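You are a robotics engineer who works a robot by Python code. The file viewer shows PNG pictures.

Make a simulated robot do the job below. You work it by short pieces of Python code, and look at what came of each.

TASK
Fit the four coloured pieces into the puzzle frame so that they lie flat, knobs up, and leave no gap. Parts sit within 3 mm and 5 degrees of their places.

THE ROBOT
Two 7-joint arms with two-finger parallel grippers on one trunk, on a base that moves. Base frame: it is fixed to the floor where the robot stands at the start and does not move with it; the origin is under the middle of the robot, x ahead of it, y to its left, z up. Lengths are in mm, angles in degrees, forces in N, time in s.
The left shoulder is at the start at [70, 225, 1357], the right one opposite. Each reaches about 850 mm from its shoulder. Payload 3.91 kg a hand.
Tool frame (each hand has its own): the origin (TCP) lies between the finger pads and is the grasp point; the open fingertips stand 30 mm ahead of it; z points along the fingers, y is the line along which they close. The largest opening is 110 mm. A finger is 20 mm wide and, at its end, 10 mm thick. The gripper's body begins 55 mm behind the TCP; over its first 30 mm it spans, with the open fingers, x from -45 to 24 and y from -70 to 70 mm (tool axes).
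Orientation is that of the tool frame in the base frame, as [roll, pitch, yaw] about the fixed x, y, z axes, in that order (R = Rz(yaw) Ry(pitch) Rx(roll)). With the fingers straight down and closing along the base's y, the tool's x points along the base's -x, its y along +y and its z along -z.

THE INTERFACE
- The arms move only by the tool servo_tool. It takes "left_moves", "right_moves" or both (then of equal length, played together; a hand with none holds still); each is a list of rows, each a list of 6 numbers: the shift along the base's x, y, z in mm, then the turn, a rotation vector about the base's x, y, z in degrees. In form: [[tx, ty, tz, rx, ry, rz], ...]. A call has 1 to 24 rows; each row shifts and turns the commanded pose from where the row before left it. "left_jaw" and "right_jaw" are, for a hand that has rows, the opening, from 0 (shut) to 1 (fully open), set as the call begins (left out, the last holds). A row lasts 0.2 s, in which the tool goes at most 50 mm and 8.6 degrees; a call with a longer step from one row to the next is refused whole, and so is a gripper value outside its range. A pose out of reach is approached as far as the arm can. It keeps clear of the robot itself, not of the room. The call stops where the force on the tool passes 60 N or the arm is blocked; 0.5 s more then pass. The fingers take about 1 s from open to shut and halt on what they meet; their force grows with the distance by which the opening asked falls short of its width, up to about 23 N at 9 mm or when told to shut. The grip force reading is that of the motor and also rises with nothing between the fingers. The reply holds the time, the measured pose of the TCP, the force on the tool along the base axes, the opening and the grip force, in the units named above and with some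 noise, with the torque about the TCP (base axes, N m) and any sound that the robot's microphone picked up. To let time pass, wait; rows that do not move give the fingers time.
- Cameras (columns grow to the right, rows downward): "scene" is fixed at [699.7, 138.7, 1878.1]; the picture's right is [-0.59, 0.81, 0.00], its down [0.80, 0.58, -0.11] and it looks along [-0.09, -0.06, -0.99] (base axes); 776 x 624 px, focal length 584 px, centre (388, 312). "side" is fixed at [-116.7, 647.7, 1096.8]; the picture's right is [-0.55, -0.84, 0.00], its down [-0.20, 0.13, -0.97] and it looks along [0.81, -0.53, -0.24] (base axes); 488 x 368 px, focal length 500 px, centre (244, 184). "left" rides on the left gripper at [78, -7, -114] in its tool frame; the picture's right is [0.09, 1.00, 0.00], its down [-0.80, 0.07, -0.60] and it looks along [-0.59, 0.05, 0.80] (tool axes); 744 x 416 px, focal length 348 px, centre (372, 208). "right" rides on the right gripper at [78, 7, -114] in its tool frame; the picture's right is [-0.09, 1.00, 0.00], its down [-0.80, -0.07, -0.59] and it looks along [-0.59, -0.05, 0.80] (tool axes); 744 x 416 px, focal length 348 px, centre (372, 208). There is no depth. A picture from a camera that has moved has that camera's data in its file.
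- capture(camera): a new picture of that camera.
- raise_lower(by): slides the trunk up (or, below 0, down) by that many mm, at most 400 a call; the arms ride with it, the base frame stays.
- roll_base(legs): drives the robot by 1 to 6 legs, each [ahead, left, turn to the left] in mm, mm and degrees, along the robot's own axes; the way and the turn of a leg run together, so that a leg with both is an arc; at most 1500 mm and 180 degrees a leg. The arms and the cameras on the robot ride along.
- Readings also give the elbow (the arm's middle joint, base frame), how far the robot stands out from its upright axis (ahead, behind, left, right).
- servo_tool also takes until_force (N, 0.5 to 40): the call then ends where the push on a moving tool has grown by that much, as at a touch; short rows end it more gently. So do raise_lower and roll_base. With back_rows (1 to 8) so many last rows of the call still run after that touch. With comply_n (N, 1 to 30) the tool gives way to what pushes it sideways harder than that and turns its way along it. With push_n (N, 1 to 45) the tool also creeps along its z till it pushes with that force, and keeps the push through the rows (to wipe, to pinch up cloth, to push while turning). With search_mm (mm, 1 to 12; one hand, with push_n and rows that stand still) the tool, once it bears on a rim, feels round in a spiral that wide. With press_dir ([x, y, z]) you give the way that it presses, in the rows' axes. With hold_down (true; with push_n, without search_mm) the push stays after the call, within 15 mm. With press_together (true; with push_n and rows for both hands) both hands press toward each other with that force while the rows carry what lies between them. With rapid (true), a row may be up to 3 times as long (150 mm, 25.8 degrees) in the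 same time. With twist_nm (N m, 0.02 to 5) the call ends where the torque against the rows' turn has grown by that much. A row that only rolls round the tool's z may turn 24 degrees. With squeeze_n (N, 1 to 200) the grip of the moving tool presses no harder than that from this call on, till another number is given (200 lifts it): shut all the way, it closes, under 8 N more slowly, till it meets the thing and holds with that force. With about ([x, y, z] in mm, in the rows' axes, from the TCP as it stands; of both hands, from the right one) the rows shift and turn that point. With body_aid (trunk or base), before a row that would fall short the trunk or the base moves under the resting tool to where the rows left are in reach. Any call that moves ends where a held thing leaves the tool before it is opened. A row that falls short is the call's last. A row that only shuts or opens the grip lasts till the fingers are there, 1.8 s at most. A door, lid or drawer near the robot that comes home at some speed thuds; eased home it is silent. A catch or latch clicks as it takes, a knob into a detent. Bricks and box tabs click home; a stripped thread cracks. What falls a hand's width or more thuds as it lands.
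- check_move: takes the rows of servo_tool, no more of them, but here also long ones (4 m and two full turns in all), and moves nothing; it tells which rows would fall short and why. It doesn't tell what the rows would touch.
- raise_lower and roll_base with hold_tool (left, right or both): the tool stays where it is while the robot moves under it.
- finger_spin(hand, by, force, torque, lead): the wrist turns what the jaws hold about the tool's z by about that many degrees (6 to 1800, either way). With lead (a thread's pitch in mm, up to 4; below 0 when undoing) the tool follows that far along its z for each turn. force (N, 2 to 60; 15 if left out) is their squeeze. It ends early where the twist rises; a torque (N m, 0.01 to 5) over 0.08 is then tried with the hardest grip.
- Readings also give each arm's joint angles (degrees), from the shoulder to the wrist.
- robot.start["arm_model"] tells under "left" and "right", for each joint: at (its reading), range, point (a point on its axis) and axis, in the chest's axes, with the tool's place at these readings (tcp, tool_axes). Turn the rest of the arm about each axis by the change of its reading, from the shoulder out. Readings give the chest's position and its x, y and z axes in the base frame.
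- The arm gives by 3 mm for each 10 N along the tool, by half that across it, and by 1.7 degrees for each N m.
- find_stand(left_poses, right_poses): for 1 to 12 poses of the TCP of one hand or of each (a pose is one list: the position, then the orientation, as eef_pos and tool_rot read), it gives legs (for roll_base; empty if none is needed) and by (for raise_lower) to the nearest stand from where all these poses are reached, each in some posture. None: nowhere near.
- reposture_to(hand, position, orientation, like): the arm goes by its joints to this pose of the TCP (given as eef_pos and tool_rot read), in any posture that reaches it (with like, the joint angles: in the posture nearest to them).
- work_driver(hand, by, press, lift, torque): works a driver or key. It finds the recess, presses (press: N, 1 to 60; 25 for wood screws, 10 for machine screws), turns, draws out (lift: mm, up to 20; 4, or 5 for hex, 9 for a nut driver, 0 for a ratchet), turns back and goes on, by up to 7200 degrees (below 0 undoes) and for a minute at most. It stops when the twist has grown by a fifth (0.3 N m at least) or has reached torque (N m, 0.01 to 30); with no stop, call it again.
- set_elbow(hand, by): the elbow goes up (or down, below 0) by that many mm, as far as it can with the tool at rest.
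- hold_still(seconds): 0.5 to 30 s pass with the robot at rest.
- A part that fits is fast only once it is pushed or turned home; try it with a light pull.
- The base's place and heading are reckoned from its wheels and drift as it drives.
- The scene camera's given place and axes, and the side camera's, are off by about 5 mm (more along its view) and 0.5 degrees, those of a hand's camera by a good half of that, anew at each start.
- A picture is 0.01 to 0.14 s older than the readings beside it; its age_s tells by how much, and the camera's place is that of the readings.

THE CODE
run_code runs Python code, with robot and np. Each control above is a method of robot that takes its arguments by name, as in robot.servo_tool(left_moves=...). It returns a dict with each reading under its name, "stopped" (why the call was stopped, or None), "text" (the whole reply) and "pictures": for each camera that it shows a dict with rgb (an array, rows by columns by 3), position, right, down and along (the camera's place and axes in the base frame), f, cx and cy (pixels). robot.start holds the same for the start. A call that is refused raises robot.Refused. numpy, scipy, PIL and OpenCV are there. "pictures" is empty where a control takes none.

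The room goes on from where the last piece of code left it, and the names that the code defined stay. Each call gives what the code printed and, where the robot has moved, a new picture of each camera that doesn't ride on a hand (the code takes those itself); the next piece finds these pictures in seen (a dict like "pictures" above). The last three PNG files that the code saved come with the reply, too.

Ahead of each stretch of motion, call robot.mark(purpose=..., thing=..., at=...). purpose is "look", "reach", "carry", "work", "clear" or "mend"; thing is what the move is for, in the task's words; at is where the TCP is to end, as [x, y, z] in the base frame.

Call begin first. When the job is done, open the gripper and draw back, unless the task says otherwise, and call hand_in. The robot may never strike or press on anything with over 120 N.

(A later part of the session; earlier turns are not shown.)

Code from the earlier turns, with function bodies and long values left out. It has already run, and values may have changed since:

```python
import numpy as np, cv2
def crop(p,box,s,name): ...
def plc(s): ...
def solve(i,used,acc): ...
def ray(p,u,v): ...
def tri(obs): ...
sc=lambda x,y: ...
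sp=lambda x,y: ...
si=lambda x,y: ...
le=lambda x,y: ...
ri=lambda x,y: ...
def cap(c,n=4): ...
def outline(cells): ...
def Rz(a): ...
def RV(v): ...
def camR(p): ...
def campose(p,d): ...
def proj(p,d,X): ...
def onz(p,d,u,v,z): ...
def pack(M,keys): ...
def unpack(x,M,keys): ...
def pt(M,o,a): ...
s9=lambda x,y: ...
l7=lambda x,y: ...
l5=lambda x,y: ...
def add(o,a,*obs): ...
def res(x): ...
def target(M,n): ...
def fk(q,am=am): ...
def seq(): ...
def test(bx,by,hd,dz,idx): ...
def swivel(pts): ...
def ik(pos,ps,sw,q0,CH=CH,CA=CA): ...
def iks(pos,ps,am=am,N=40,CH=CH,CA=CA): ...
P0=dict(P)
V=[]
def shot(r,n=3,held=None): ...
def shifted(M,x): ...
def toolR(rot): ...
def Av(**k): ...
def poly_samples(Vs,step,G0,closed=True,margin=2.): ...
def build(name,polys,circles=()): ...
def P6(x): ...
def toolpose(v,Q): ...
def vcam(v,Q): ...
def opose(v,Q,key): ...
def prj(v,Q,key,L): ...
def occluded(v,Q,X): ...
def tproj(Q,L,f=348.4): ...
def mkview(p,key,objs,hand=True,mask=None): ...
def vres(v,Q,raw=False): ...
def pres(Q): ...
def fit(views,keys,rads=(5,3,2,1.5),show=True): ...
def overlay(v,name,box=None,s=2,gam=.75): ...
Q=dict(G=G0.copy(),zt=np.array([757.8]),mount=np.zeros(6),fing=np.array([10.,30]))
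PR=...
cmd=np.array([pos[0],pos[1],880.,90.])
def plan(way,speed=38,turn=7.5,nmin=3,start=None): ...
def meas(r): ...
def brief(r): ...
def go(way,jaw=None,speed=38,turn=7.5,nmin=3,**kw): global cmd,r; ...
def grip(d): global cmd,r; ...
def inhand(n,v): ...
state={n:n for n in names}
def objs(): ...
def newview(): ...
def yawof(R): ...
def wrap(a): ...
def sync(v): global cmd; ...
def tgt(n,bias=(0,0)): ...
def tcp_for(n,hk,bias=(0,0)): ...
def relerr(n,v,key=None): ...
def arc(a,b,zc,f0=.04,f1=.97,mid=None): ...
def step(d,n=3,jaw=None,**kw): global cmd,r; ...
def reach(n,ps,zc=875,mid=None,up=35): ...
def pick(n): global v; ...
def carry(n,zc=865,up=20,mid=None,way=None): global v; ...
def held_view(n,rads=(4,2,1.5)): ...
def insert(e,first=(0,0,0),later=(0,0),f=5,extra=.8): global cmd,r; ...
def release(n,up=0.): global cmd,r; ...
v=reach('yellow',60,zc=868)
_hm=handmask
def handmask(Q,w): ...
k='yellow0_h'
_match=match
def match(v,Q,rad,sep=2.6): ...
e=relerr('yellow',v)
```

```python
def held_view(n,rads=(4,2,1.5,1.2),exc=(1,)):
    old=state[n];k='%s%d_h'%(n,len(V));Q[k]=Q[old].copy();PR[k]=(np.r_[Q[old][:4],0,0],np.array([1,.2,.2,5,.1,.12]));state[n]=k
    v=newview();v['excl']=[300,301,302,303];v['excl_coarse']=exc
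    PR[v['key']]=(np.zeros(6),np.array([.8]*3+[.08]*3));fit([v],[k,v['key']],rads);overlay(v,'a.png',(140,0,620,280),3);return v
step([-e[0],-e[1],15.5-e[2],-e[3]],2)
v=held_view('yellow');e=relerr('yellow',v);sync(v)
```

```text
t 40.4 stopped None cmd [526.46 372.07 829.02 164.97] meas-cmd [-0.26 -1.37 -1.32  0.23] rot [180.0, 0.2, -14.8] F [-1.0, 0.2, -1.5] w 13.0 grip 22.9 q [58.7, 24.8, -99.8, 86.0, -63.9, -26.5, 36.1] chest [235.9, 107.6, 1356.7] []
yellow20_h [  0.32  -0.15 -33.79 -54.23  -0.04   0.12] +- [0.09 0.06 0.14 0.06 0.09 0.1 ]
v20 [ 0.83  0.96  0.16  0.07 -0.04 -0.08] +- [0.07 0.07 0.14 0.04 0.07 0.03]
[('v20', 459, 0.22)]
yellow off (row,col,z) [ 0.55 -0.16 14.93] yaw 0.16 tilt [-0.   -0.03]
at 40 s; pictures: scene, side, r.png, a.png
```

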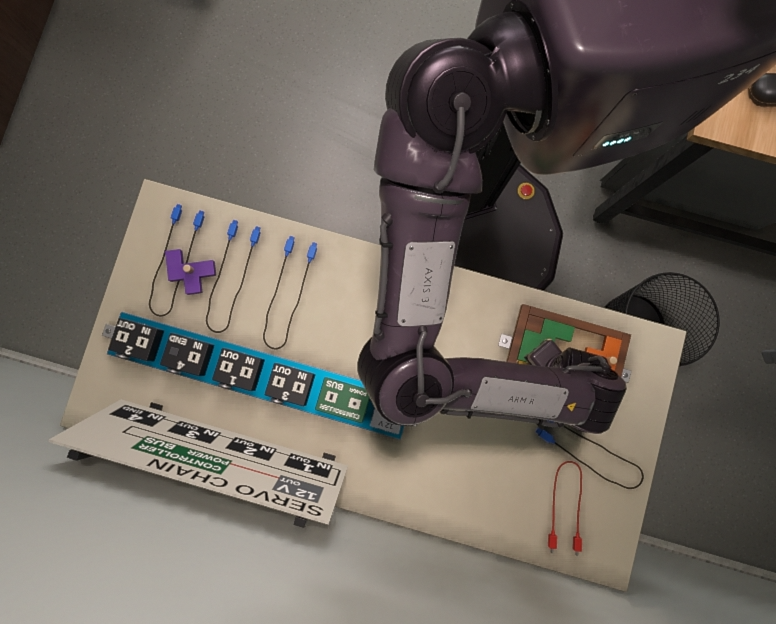

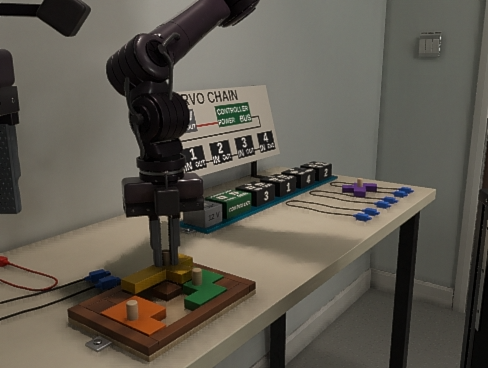

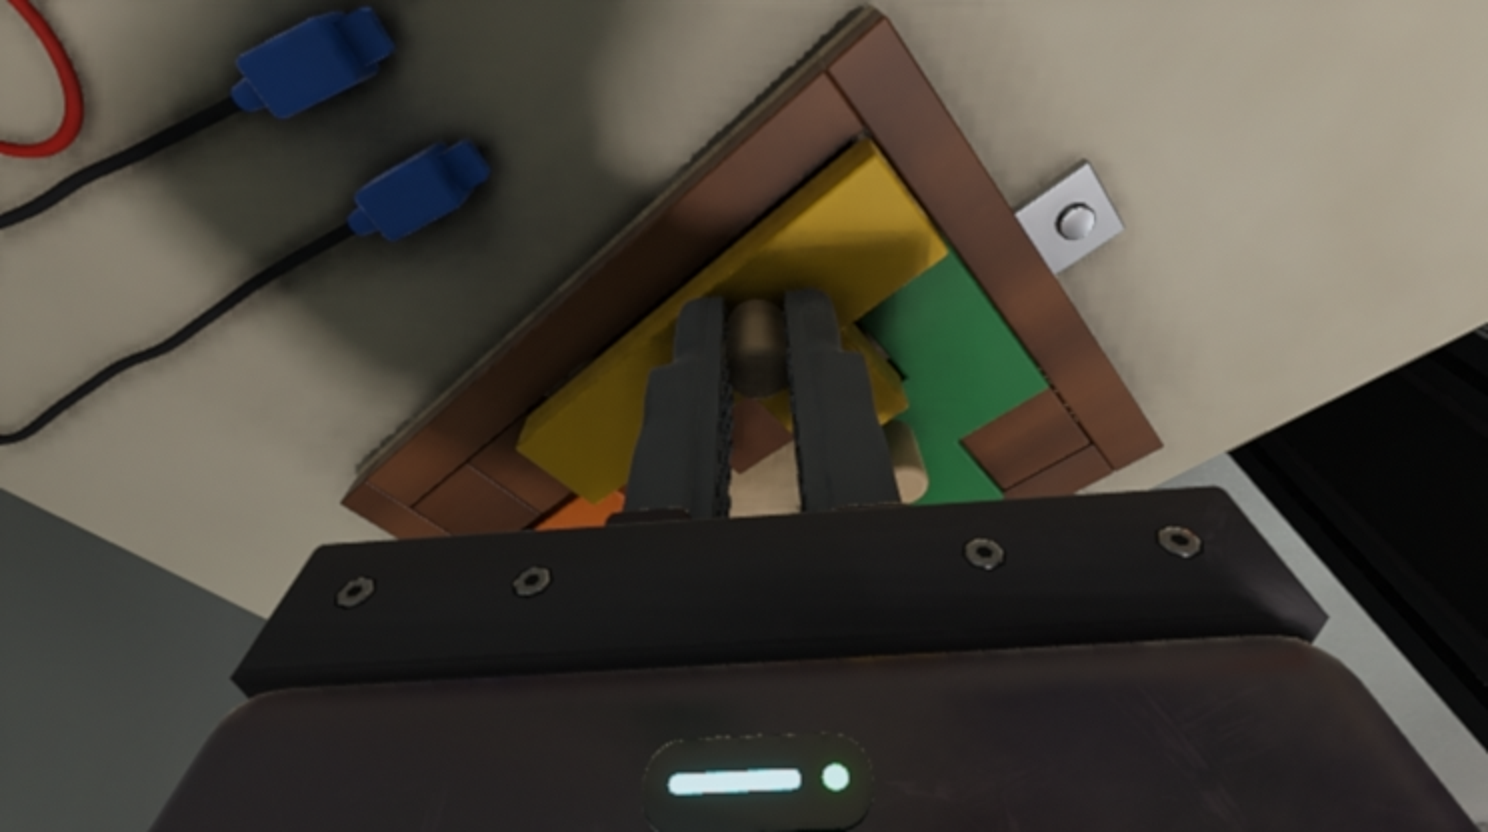

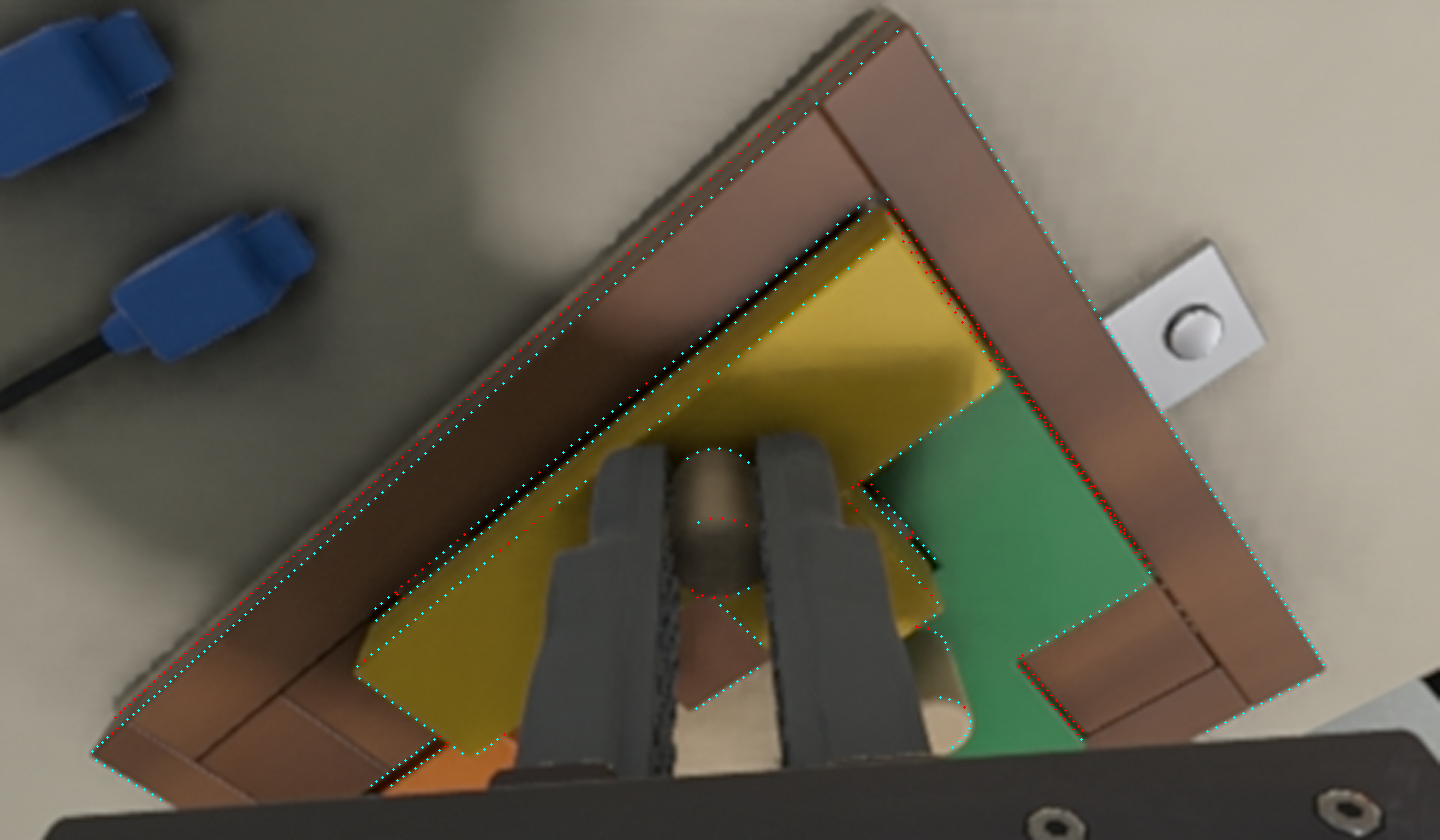

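```python
insert(e,first=(-.45,.1,0),later=(.2,0),f=4)
v=held_view('yellow');e=relerr('yellow',v);sync(v)
```

```text
t 41.8 stopped stopped in row 4 (right hand): the force on the tool changed by as much as was asked; the commanded pose now lies on the row's line, as far along as the tool got cmd [526.72 372.24 812.48 165.12] meas-cmd [-1.82 -0.14 12.72  0.08] rot [180.0, 0.1, -14.8] F [-1.1, -0.2, -0.8] w 13.0 grip 22.5 q [58.2, 24.4, -99.9, 85.2, -63.4, -26.7, 35.7] chest [235.9, 107.6, 1356.7] []
yellow21_h [  0.22  -0.12 -33.53 -54.18  -0.06   0.07] +- [0.08 0.06 0.14 0.05 0.08 0.1 ]
v21 [ 1.51  0.69 -0.52  0.07 -0.03 -0.02] +- [0.06 0.06 0.13 0.04 0.07 0.03]
[('v21', 484, 0.21)]
yellow off (row,col,z) [-0.3   0.65 11.38] yaw 0.26 tilt [-0.07 -0.03]
at 42 s; pictures: scene, side, r.png, a.png
```

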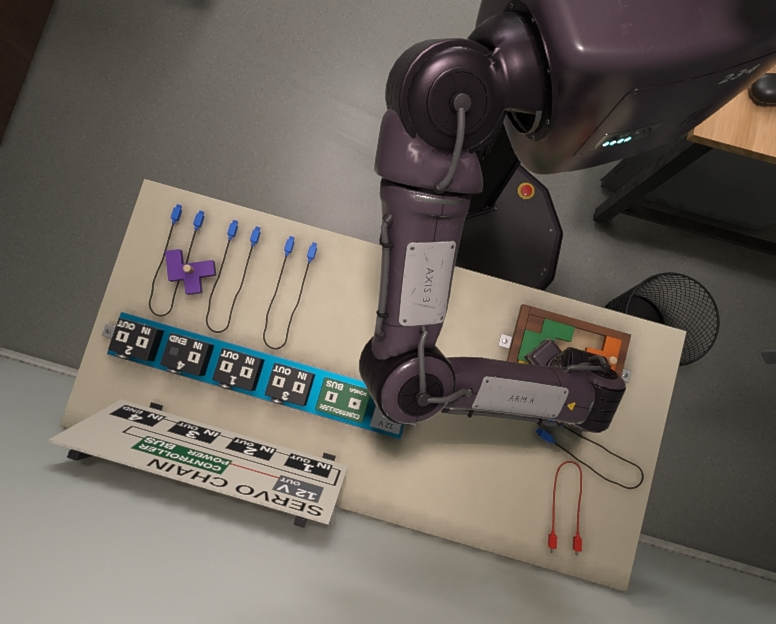

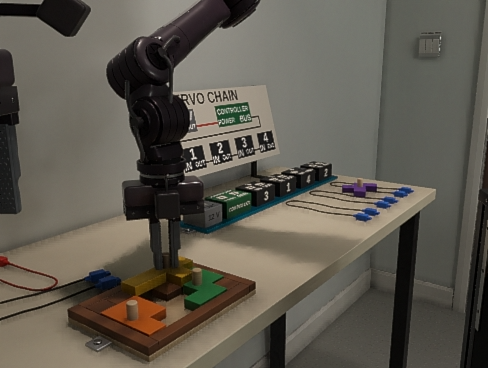

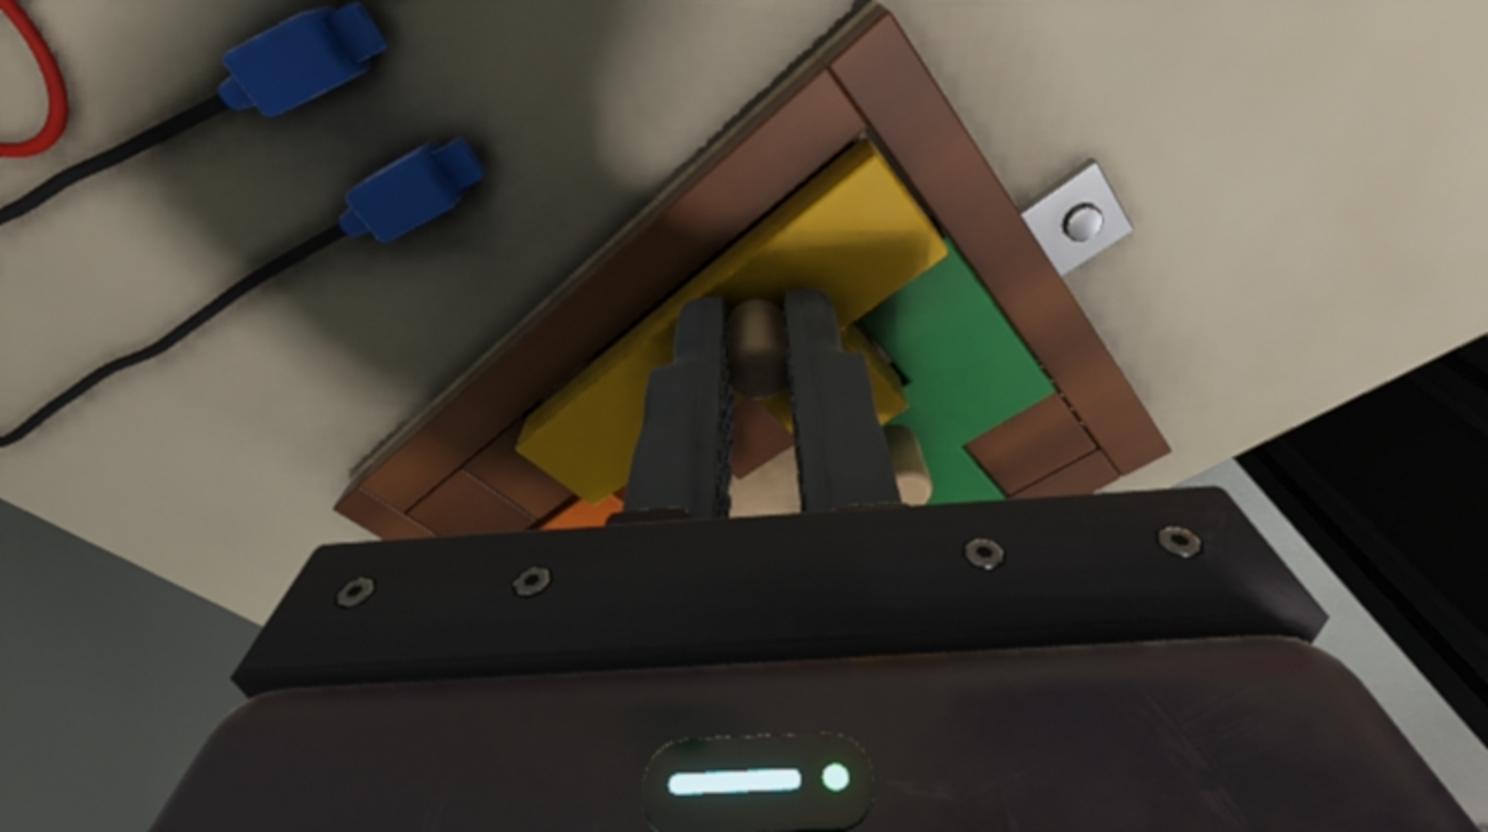

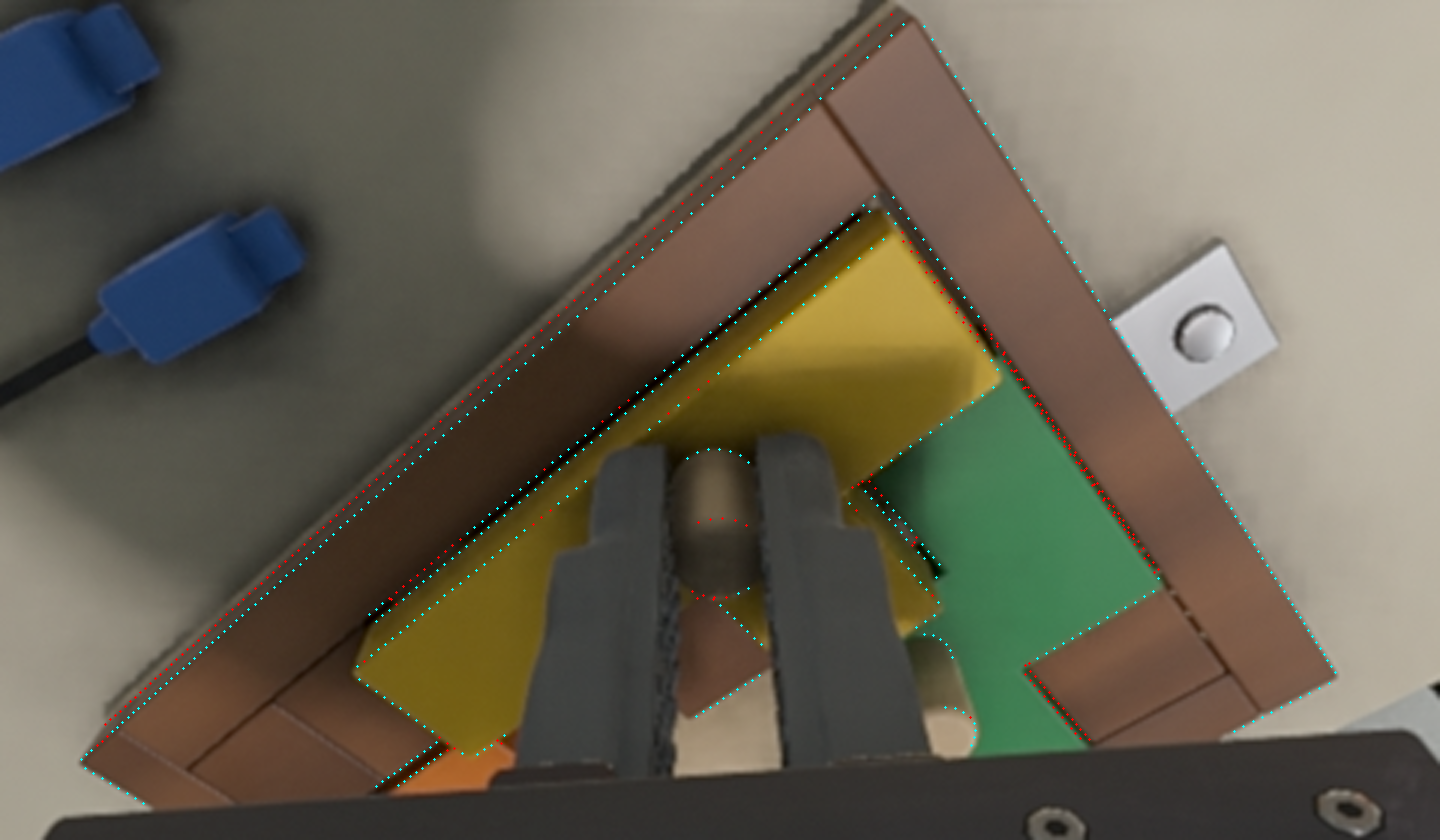

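```python
d=Rz(Q['frame'][3])@[.5,-.9,0]
step([d[0],d[1],0,-.15],1)
v=held_view('yellow');e=relerr('yellow',v);sync(v)
```

```text
t 42.3 stopped None cmd [526.51 372.08 824.41 165.03] meas-cmd [-0.11 -1.68 -0.21  0.07] rot [180.0, 0.2, -14.9] F [0.4, 0.5, -0.1] w 13.0 grip 22.8 q [58.3, 24.6, -99.9, 85.3, -63.4, -26.6, 35.6] chest [235.9, 107.6, 1356.7] []
yellow22_h [  0.28  -0.08 -33.48 -54.16  -0.03   0.01] +- [0.09 0.06 0.15 0.07 0.08 0.11]
v22 [ 0.81  1.55 -0.02  0.06  0.05  0.02] +- [0.06 0.07 0.13 0.04 0.07 0.03]
[('v22', 353, 0.23)]
yellow off (row,col,z) [ 1.1  -0.16 11.77] yaw 0.28 tilt [ 0.14 -0.06]
at 42 s; pictures: scene, side, r.png, a.png
```

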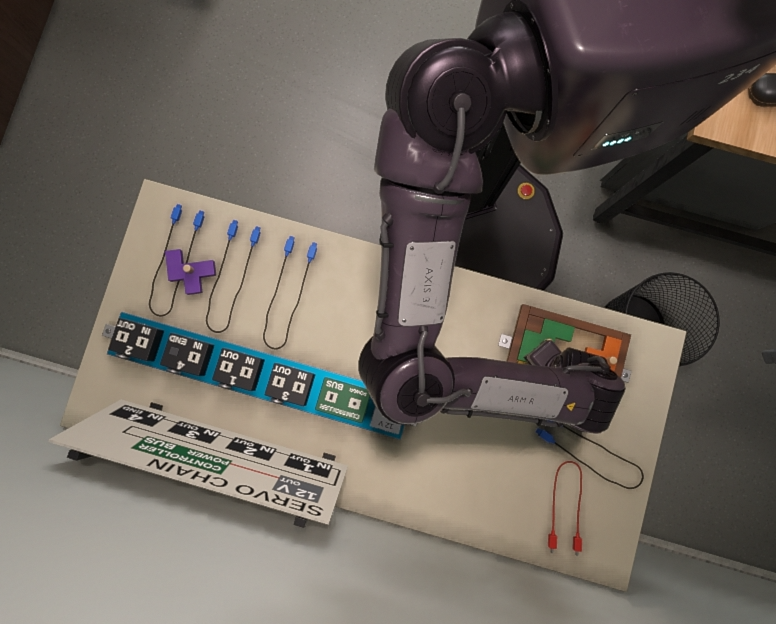

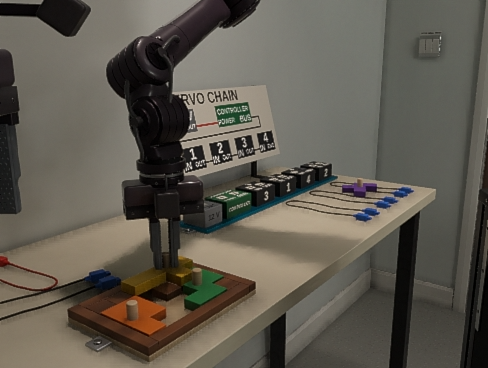

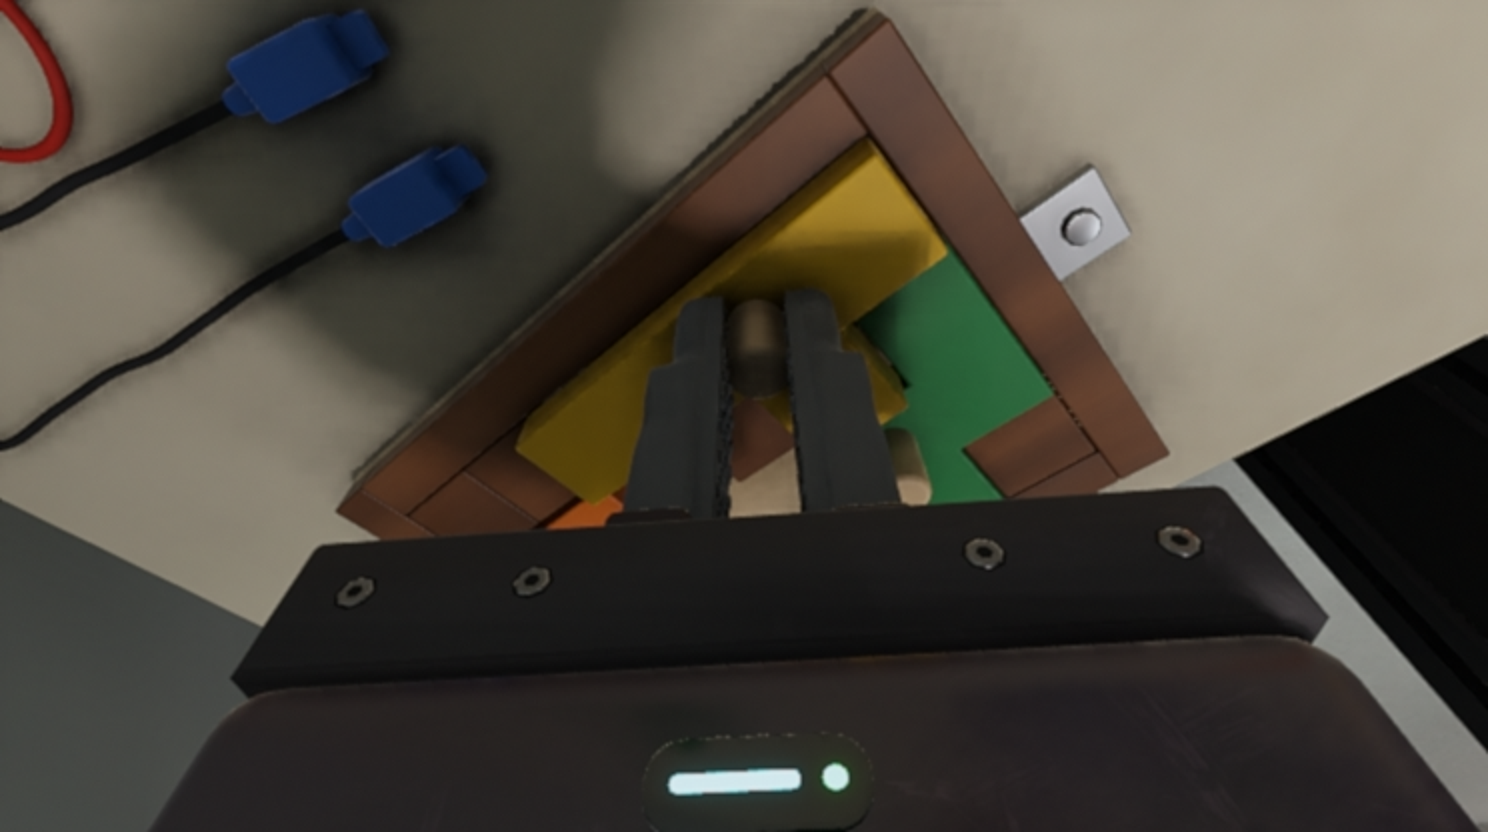

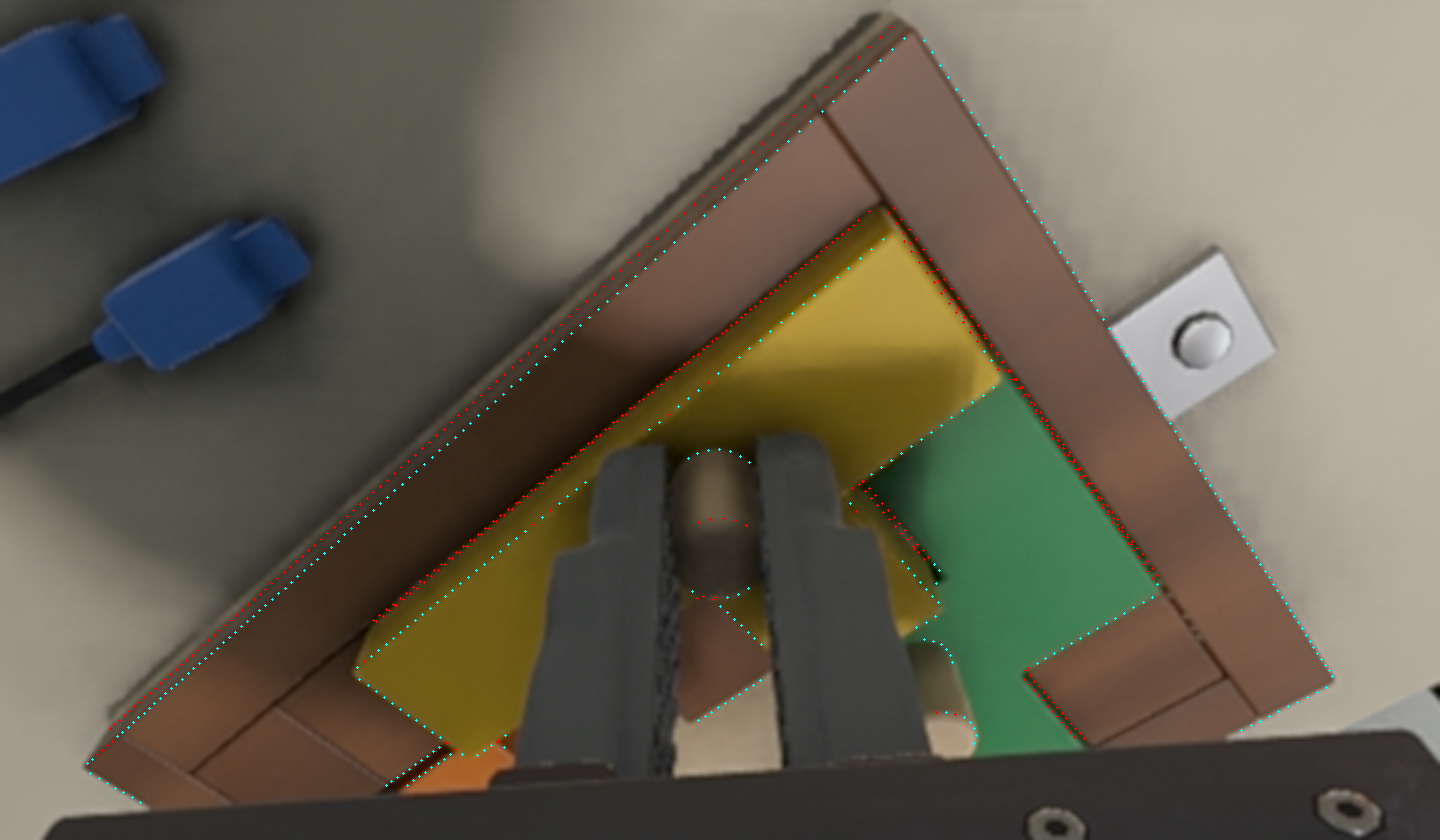

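```python
a=Rz(Q['frame'][3])@[-.6,-.15,0]
rows=[[float(a[0]),float(a[1]),0,0,0,-.1],[0,0,-.7,0,0,0],[0,0,-1.5,0,0,0]]+[[0,0,-2.6,0,0,0]]*4
r=robot.servo_tool(right_moves=rows,until_force=4);cmd=cmd+np.array(rows).sum(0)[[0,1,2,5]];brief(r)
v=held_view('yellow');e=relerr('yellow',v);sync(v)
```

```text
t 44.4 stopped stopped in row 7 (right hand): the force on the tool changed by as much as was asked; the commanded pose now lies on the row's line, as far along as the tool got cmd [527.02 372.18 812.15 165.07] meas-cmd [-0.52 -1.48  1.25  0.03] rot [-179.9, 0.2, -14.9] F [0.1, 3.0, -0.6] w 13.0 grip 23.1 q [57.2, 24.2, -100.4, 83.9, -61.5, -26.9, 34.2] chest [237.3, 108.3, 1356.4] []
yellow23_h [  0.21  -0.11 -33.53 -54.27   0.04   0.03] +- [0.13 0.1  0.18 0.06 0.09 0.11]
v23 [ 0.49  0.47 -0.84  0.09 -0.01 -0.01] +- [0.06 0.06 0.17 0.06 0.08 0.03]
[('v23', 314, 0.14)]
yellow off (row,col,z) [-0.62 -0.89 -0.06] yaw 0.12 tilt [-0.   -0.21]
at 44 s; pictures: scene, side, r.png, a.png
```

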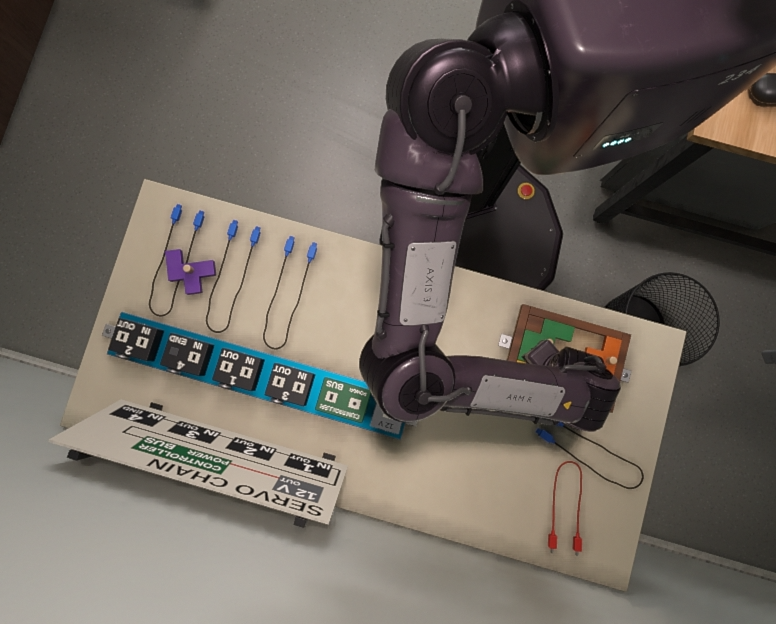

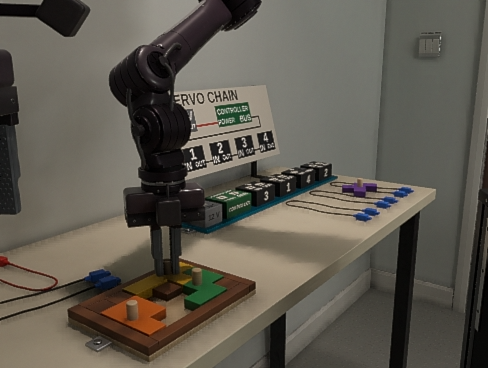

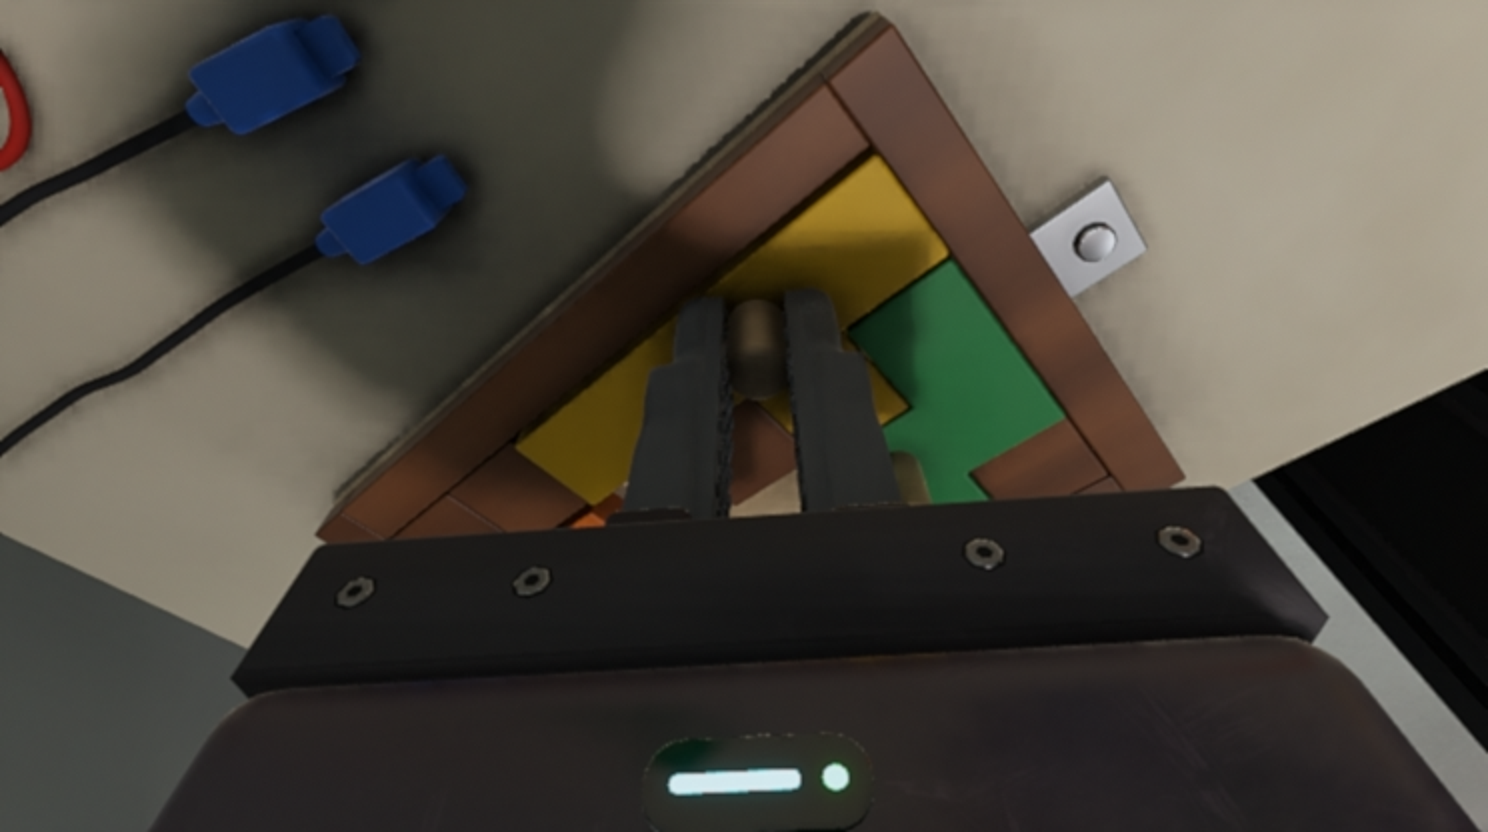

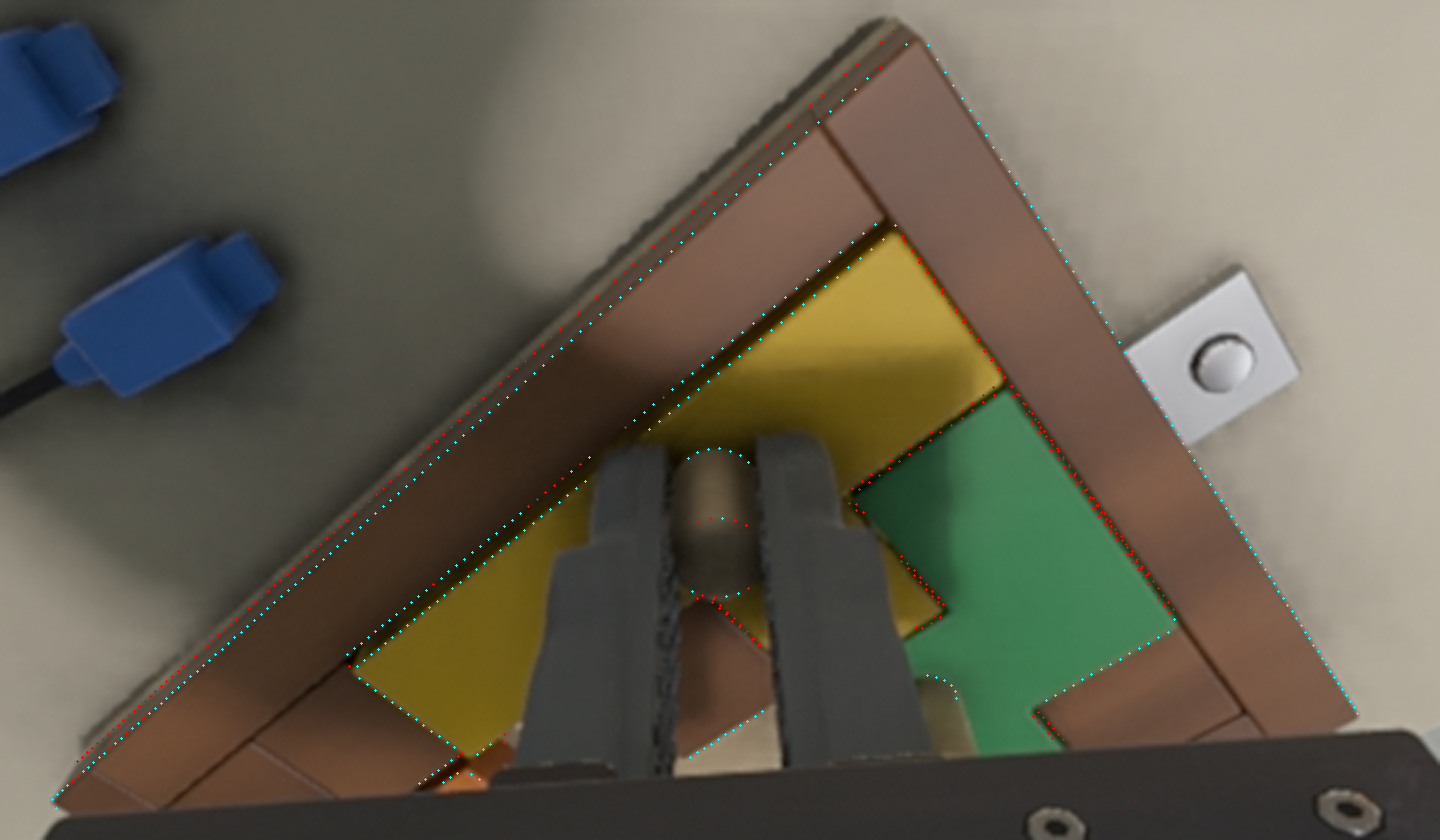

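```python
F=Rz(Q['frame'][3])
for a,b in [((330,524),(160,93)),((346,470),(180,182)),((50,440),(268,89)),((122,313),(332,164))]:
    X,er=tri([(P0['scene'],*a),(P0['side'],*b)]);print(X,F.T@X,er)
print('purple',F.T@Q['purple'][:3])
k=Q['purple'];g=np.array([k[0],k[1],k[2]+34,195.]);T=np.r_[tgt('purple')[:2],834,80.5]
pts=[cmd+[0,0,55,0],(cmd+g)/2+[0,0,65,0],g+[0,0,60,0],g,g+[0,0,70,0],(g+T)/2+[0,0,60,0],T+[0,0,45,0],T,T-[0,0,21,0]]
D=np.diff([cmd]+pts,axis=0);print(robot.check_move(right_moves=[[*map(float,d[:3]),0,0,float(d[3])] for d in D])['text'])
```

```text
[ 916.   192.4 1023.5] [ 924.8 -144.3 1023.5] [3.0, 3.0]
[874.9 172.3 828. ] [ 879.24 -148.55  828.  ] [4.3, 4.3]
[1063.3 -207.5 1011.5] [ 921.01 -570.45 1011.5 ] [3.0, 3.0]
[ 897.5 -321.3  808.9] [ 725.66 -618.19  808.9 ] [4.1, 4.1]
purple [ 614.42 -528.1   770.55]
every row is in reach
at 44 s; pictures: scene, side
```

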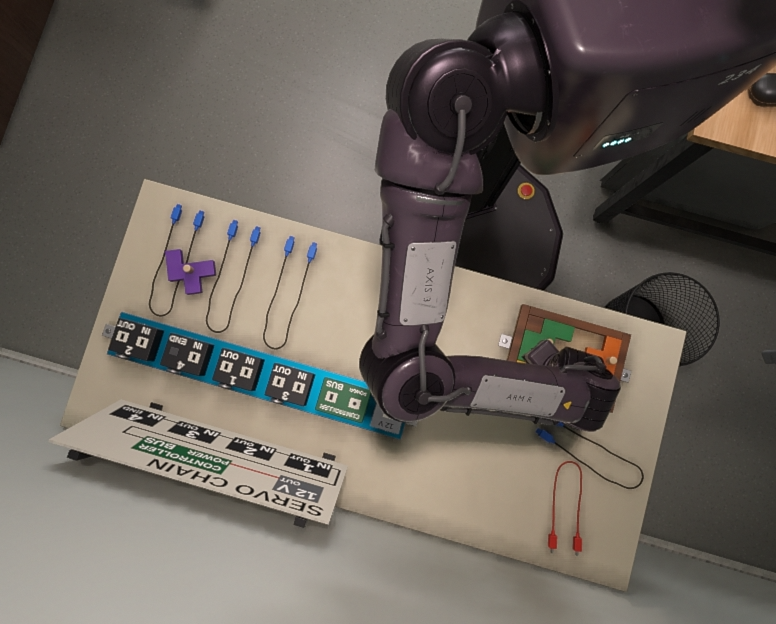

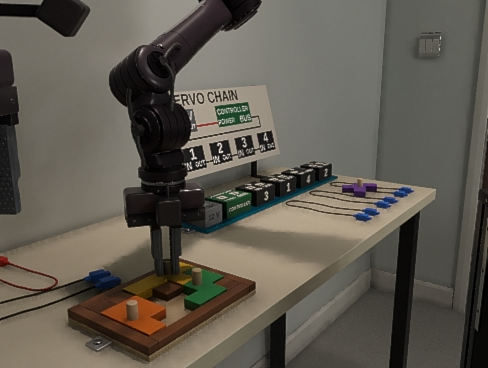

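```python
_nv=newview
def newview():
    w=_nv();w['excl']=[300,301,302,303];w['excl_coarse']=(1,);PR[w['key']]=(np.zeros(6),np.array([.8]*3+[.08]*3));return w
v=release('yellow')
PR['purple']=(Q['purple'].copy(),np.array([5,5,2,5,3,3.]))
v=reach('purple',195,zc=866,up=38)
overlay(v,'a.png',(240,0,520,220),5)
```

```text
t 45.8 stopped None cmd [526.04 371.04 812.96 165.12] meas-cmd [-1.14 -2.14  1.14 -0.02] rot [-179.9, 0.2, -14.9] F [-0.4, 0.0, -0.2] w 36.5 grip 0.0 q [57.3, 24.3, -100.4, 84.0, -61.6, -26.9, 34.3] chest [235.9, 108.3, 1357.1] ['left_mean force: [0.06, -0.01, -0.03]', 'right_mean force: [-0.01, 1.08, -0.41]']
yellow_p [525.71 371.76 779.51 110.87  -0.    -0.  ] +- [0.07 0.09 0.05 0.07 0.02 0.02]
v24 [ 1.33  0.74 -0.1   0.14  0.01  0.03] +- [0.05 0.06 0.12 0.06 0.07 0.03]
[('v24', 362, 0.21)]
yellow off (row,col,z) [-0.56 -0.52  0.01] yaw 0.13 tilt [-0.  0.]
every row is in reach
t 51.4 stopped None cmd [ 761.58 -276.42  842.05  195.  ] meas-cmd [-0.28 -0.98 -0.25 -0.3 ] rot [179.8, 0.3, 14.7] F [0.3, 0.2, 0.6] w 36.5 grip 0.1 q [36.8, 97.5, -133.5, 78.4, 6.7, 17.4, -54.0] chest [237.8, 104.1, 1355.1] []
purple [ 759.21 -276.93  771.59   45.49   -0.64   -2.51] +- [0.8  0.8  0.77 0.14 0.23 0.27]
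v25 [ 0.06  0.01 -0.17  0.   -0.   -0.  ] +- [0.79 0.79 0.74 0.08 0.08 0.08]
[('v25', 184, 0.18)]
at 51 s; pictures: scene, side, r.png, a.png
```

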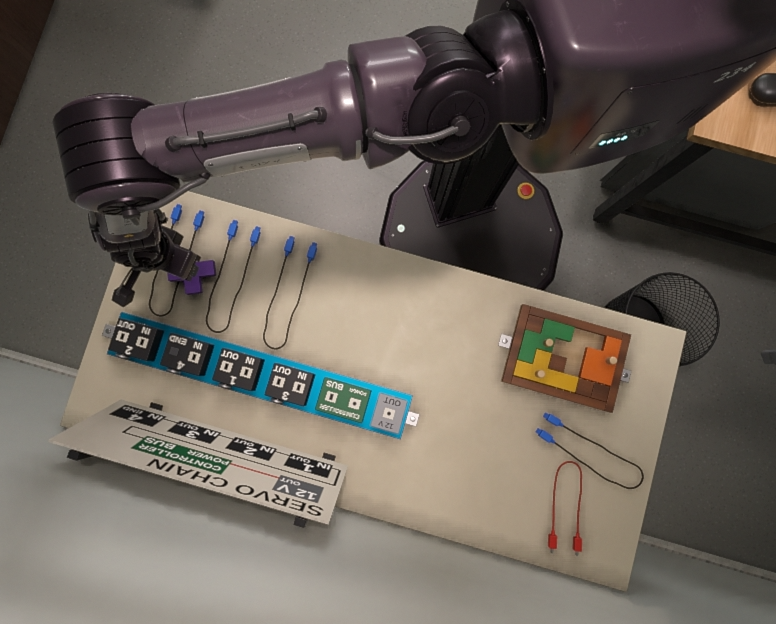

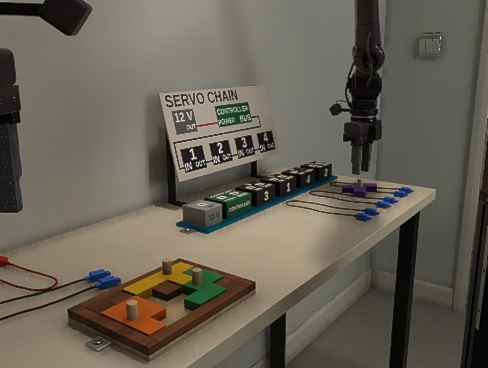

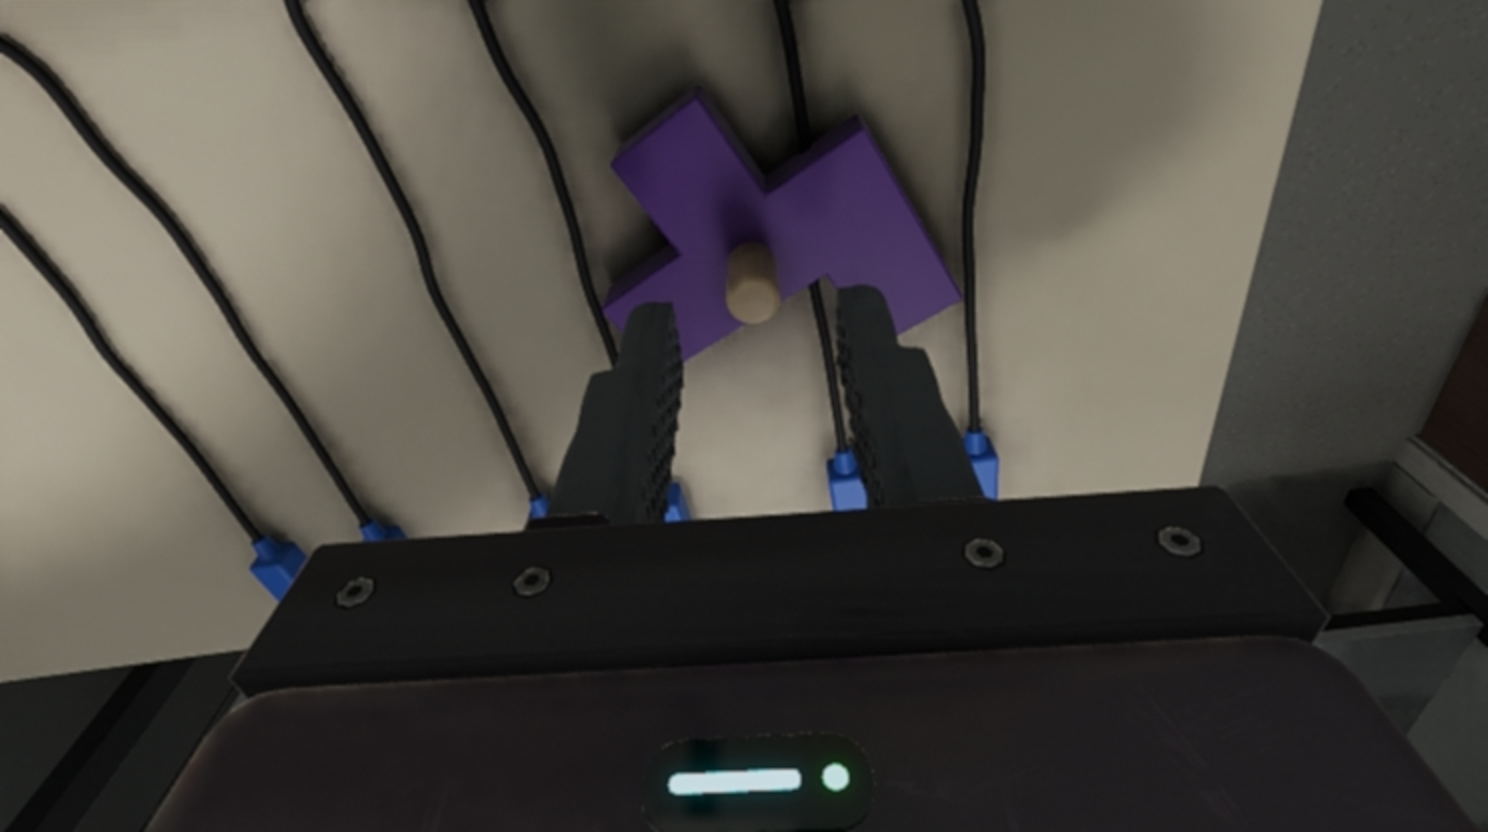

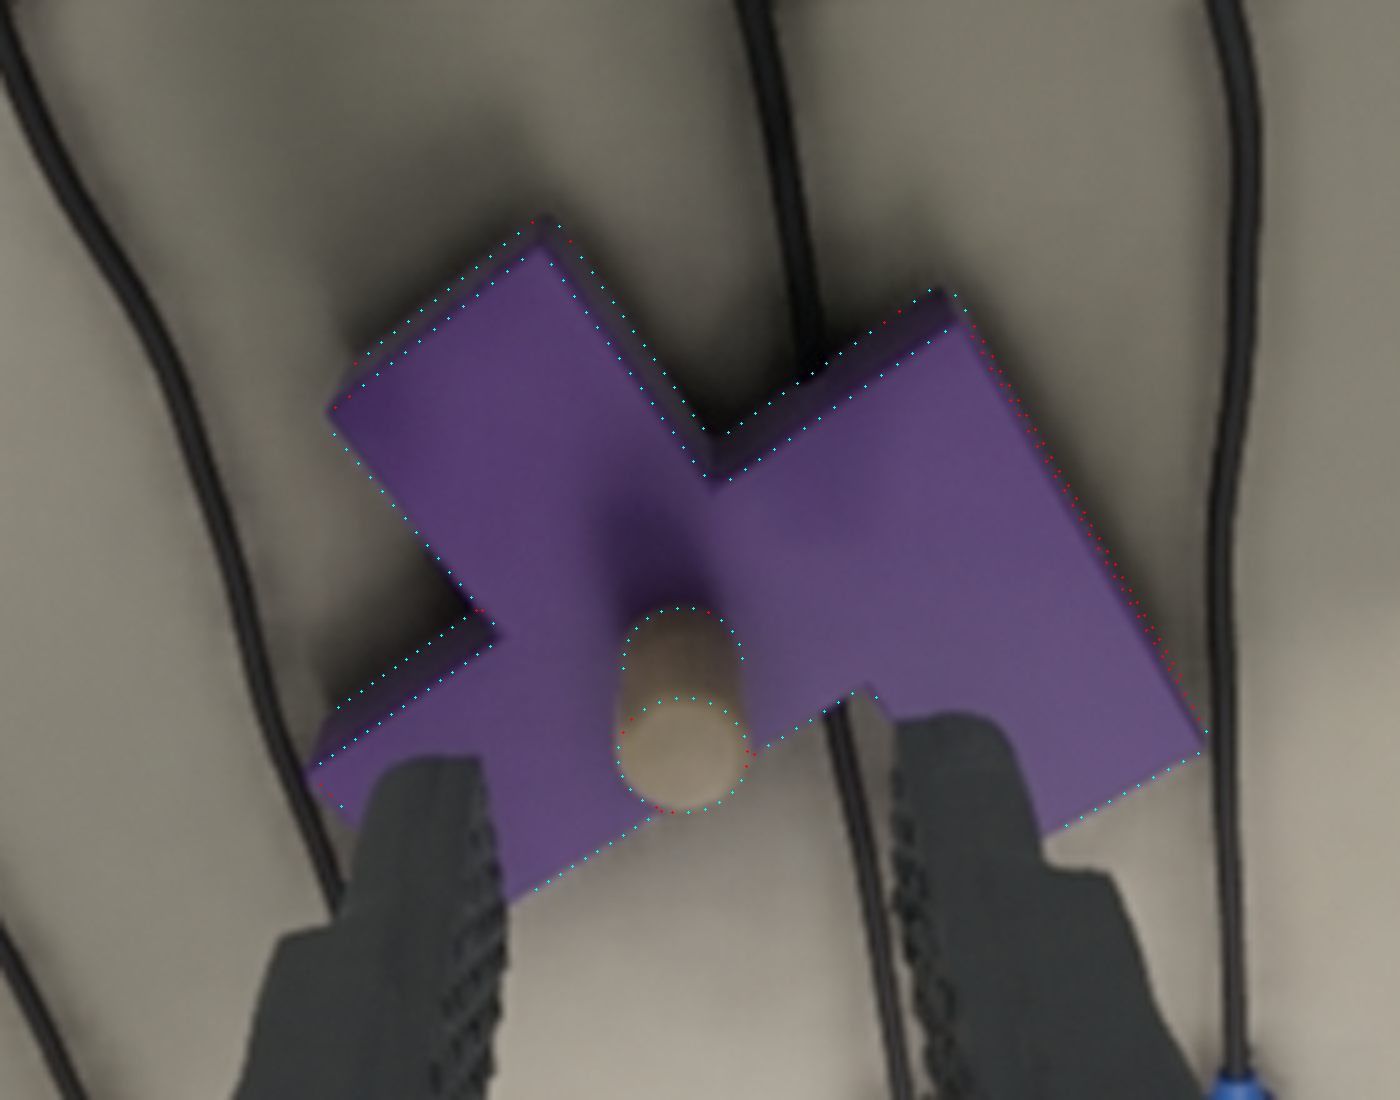

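```python
n='purple';k=Q[n];g=np.array([k[0]-.4,k[1],k[2]+34.2,cmd[3]])
go([g],speed=20)
vh=v;v=newview();fit([v],[v['key']],(5,3),False);fit([vh,v],['purple',vh['key'],v['key']],(2,1.5));sync(v);overlay(v,'b.png',(220,20,540,260),4)
k=Q[n];d=np.array([k[0]-.4,k[1],k[2]+34])-cmd[:3];print('left to go',d);assert np.abs(d).max()<4
grip([d[0],d[1],0] if np.abs(d[:2]).max()>.8 else [0,0,0])
hk=n+'0_h';state[n]=hk;v=newview();Q[hk]=inhand(n,v);PR[hk]=(Q[hk].copy(),np.array([3,.3,2,10,1,3.]))
fit([v],[hk,v['key']],(6,3,2,1.5));overlay(v,'a.png',(220,20,540,260),4);sync(v)
```

```text
t 52.5 stopped None cmd [ 758.81 -276.93  805.79  194.66] meas-cmd [-0.91  0.83 -0.19  0.04] rot [179.9, 0.3, 14.7] F [-0.3, 0.1, 0.5] w 36.5 grip 0.0 q [33.1, 87.3, -139.4, 71.3, 16.8, 15.7, -44.1] chest [238.1, 104.2, 1355.1] []
purple [ 758.92 -277.28  771.49   45.52   -0.82   -2.2 ] +- [0.57 0.57 0.57 0.1  0.16 0.18]
v25 [-0.1  -0.31 -0.02 -0.01  0.02  0.02] +- [0.57 0.56 0.56 0.08 0.08 0.07]
v26 [ 0.17  0.33 -0.13  0.01 -0.02 -0.02] +- [0.57 0.56 0.56 0.08 0.08 0.07]
[('v25', 184, 0.2), ('v26', 150, 0.35)]
left to go [ 0.39 -1.27 -0.42]
t 53.4 stopped None cmd [ 758.52 -277.28  805.91  194.68] meas-cmd [ 0.48 -1.72 -0.71  0.02] rot [-180.0, -0.2, 14.7] F [-0.1, 0.0, 0.0] w 12.5 grip 22.9 q [32.1, 86.8, -139.8, 70.5, 18.6, 15.6, -43.0] chest [237.9, 104.2, 1355.1] ['left_mean force: [-0.13, 0.25, -0.12]', 'right_mean force: [0.19, 0.21, -0.02]']
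purple0_h [  -0.57   -0.08  -33.57 -149.46    0.13    0.59] +- [0.08 0.05 0.15 0.08 0.17 0.18]
v27 [ 0.  0.  0. -0. -0. -0.] +- [0.8  0.8  0.8  0.08 0.08 0.08]
[('v27', 172, 0.3)]
at 53 s; pictures: scene, side, b.png, r.png, a.png
```

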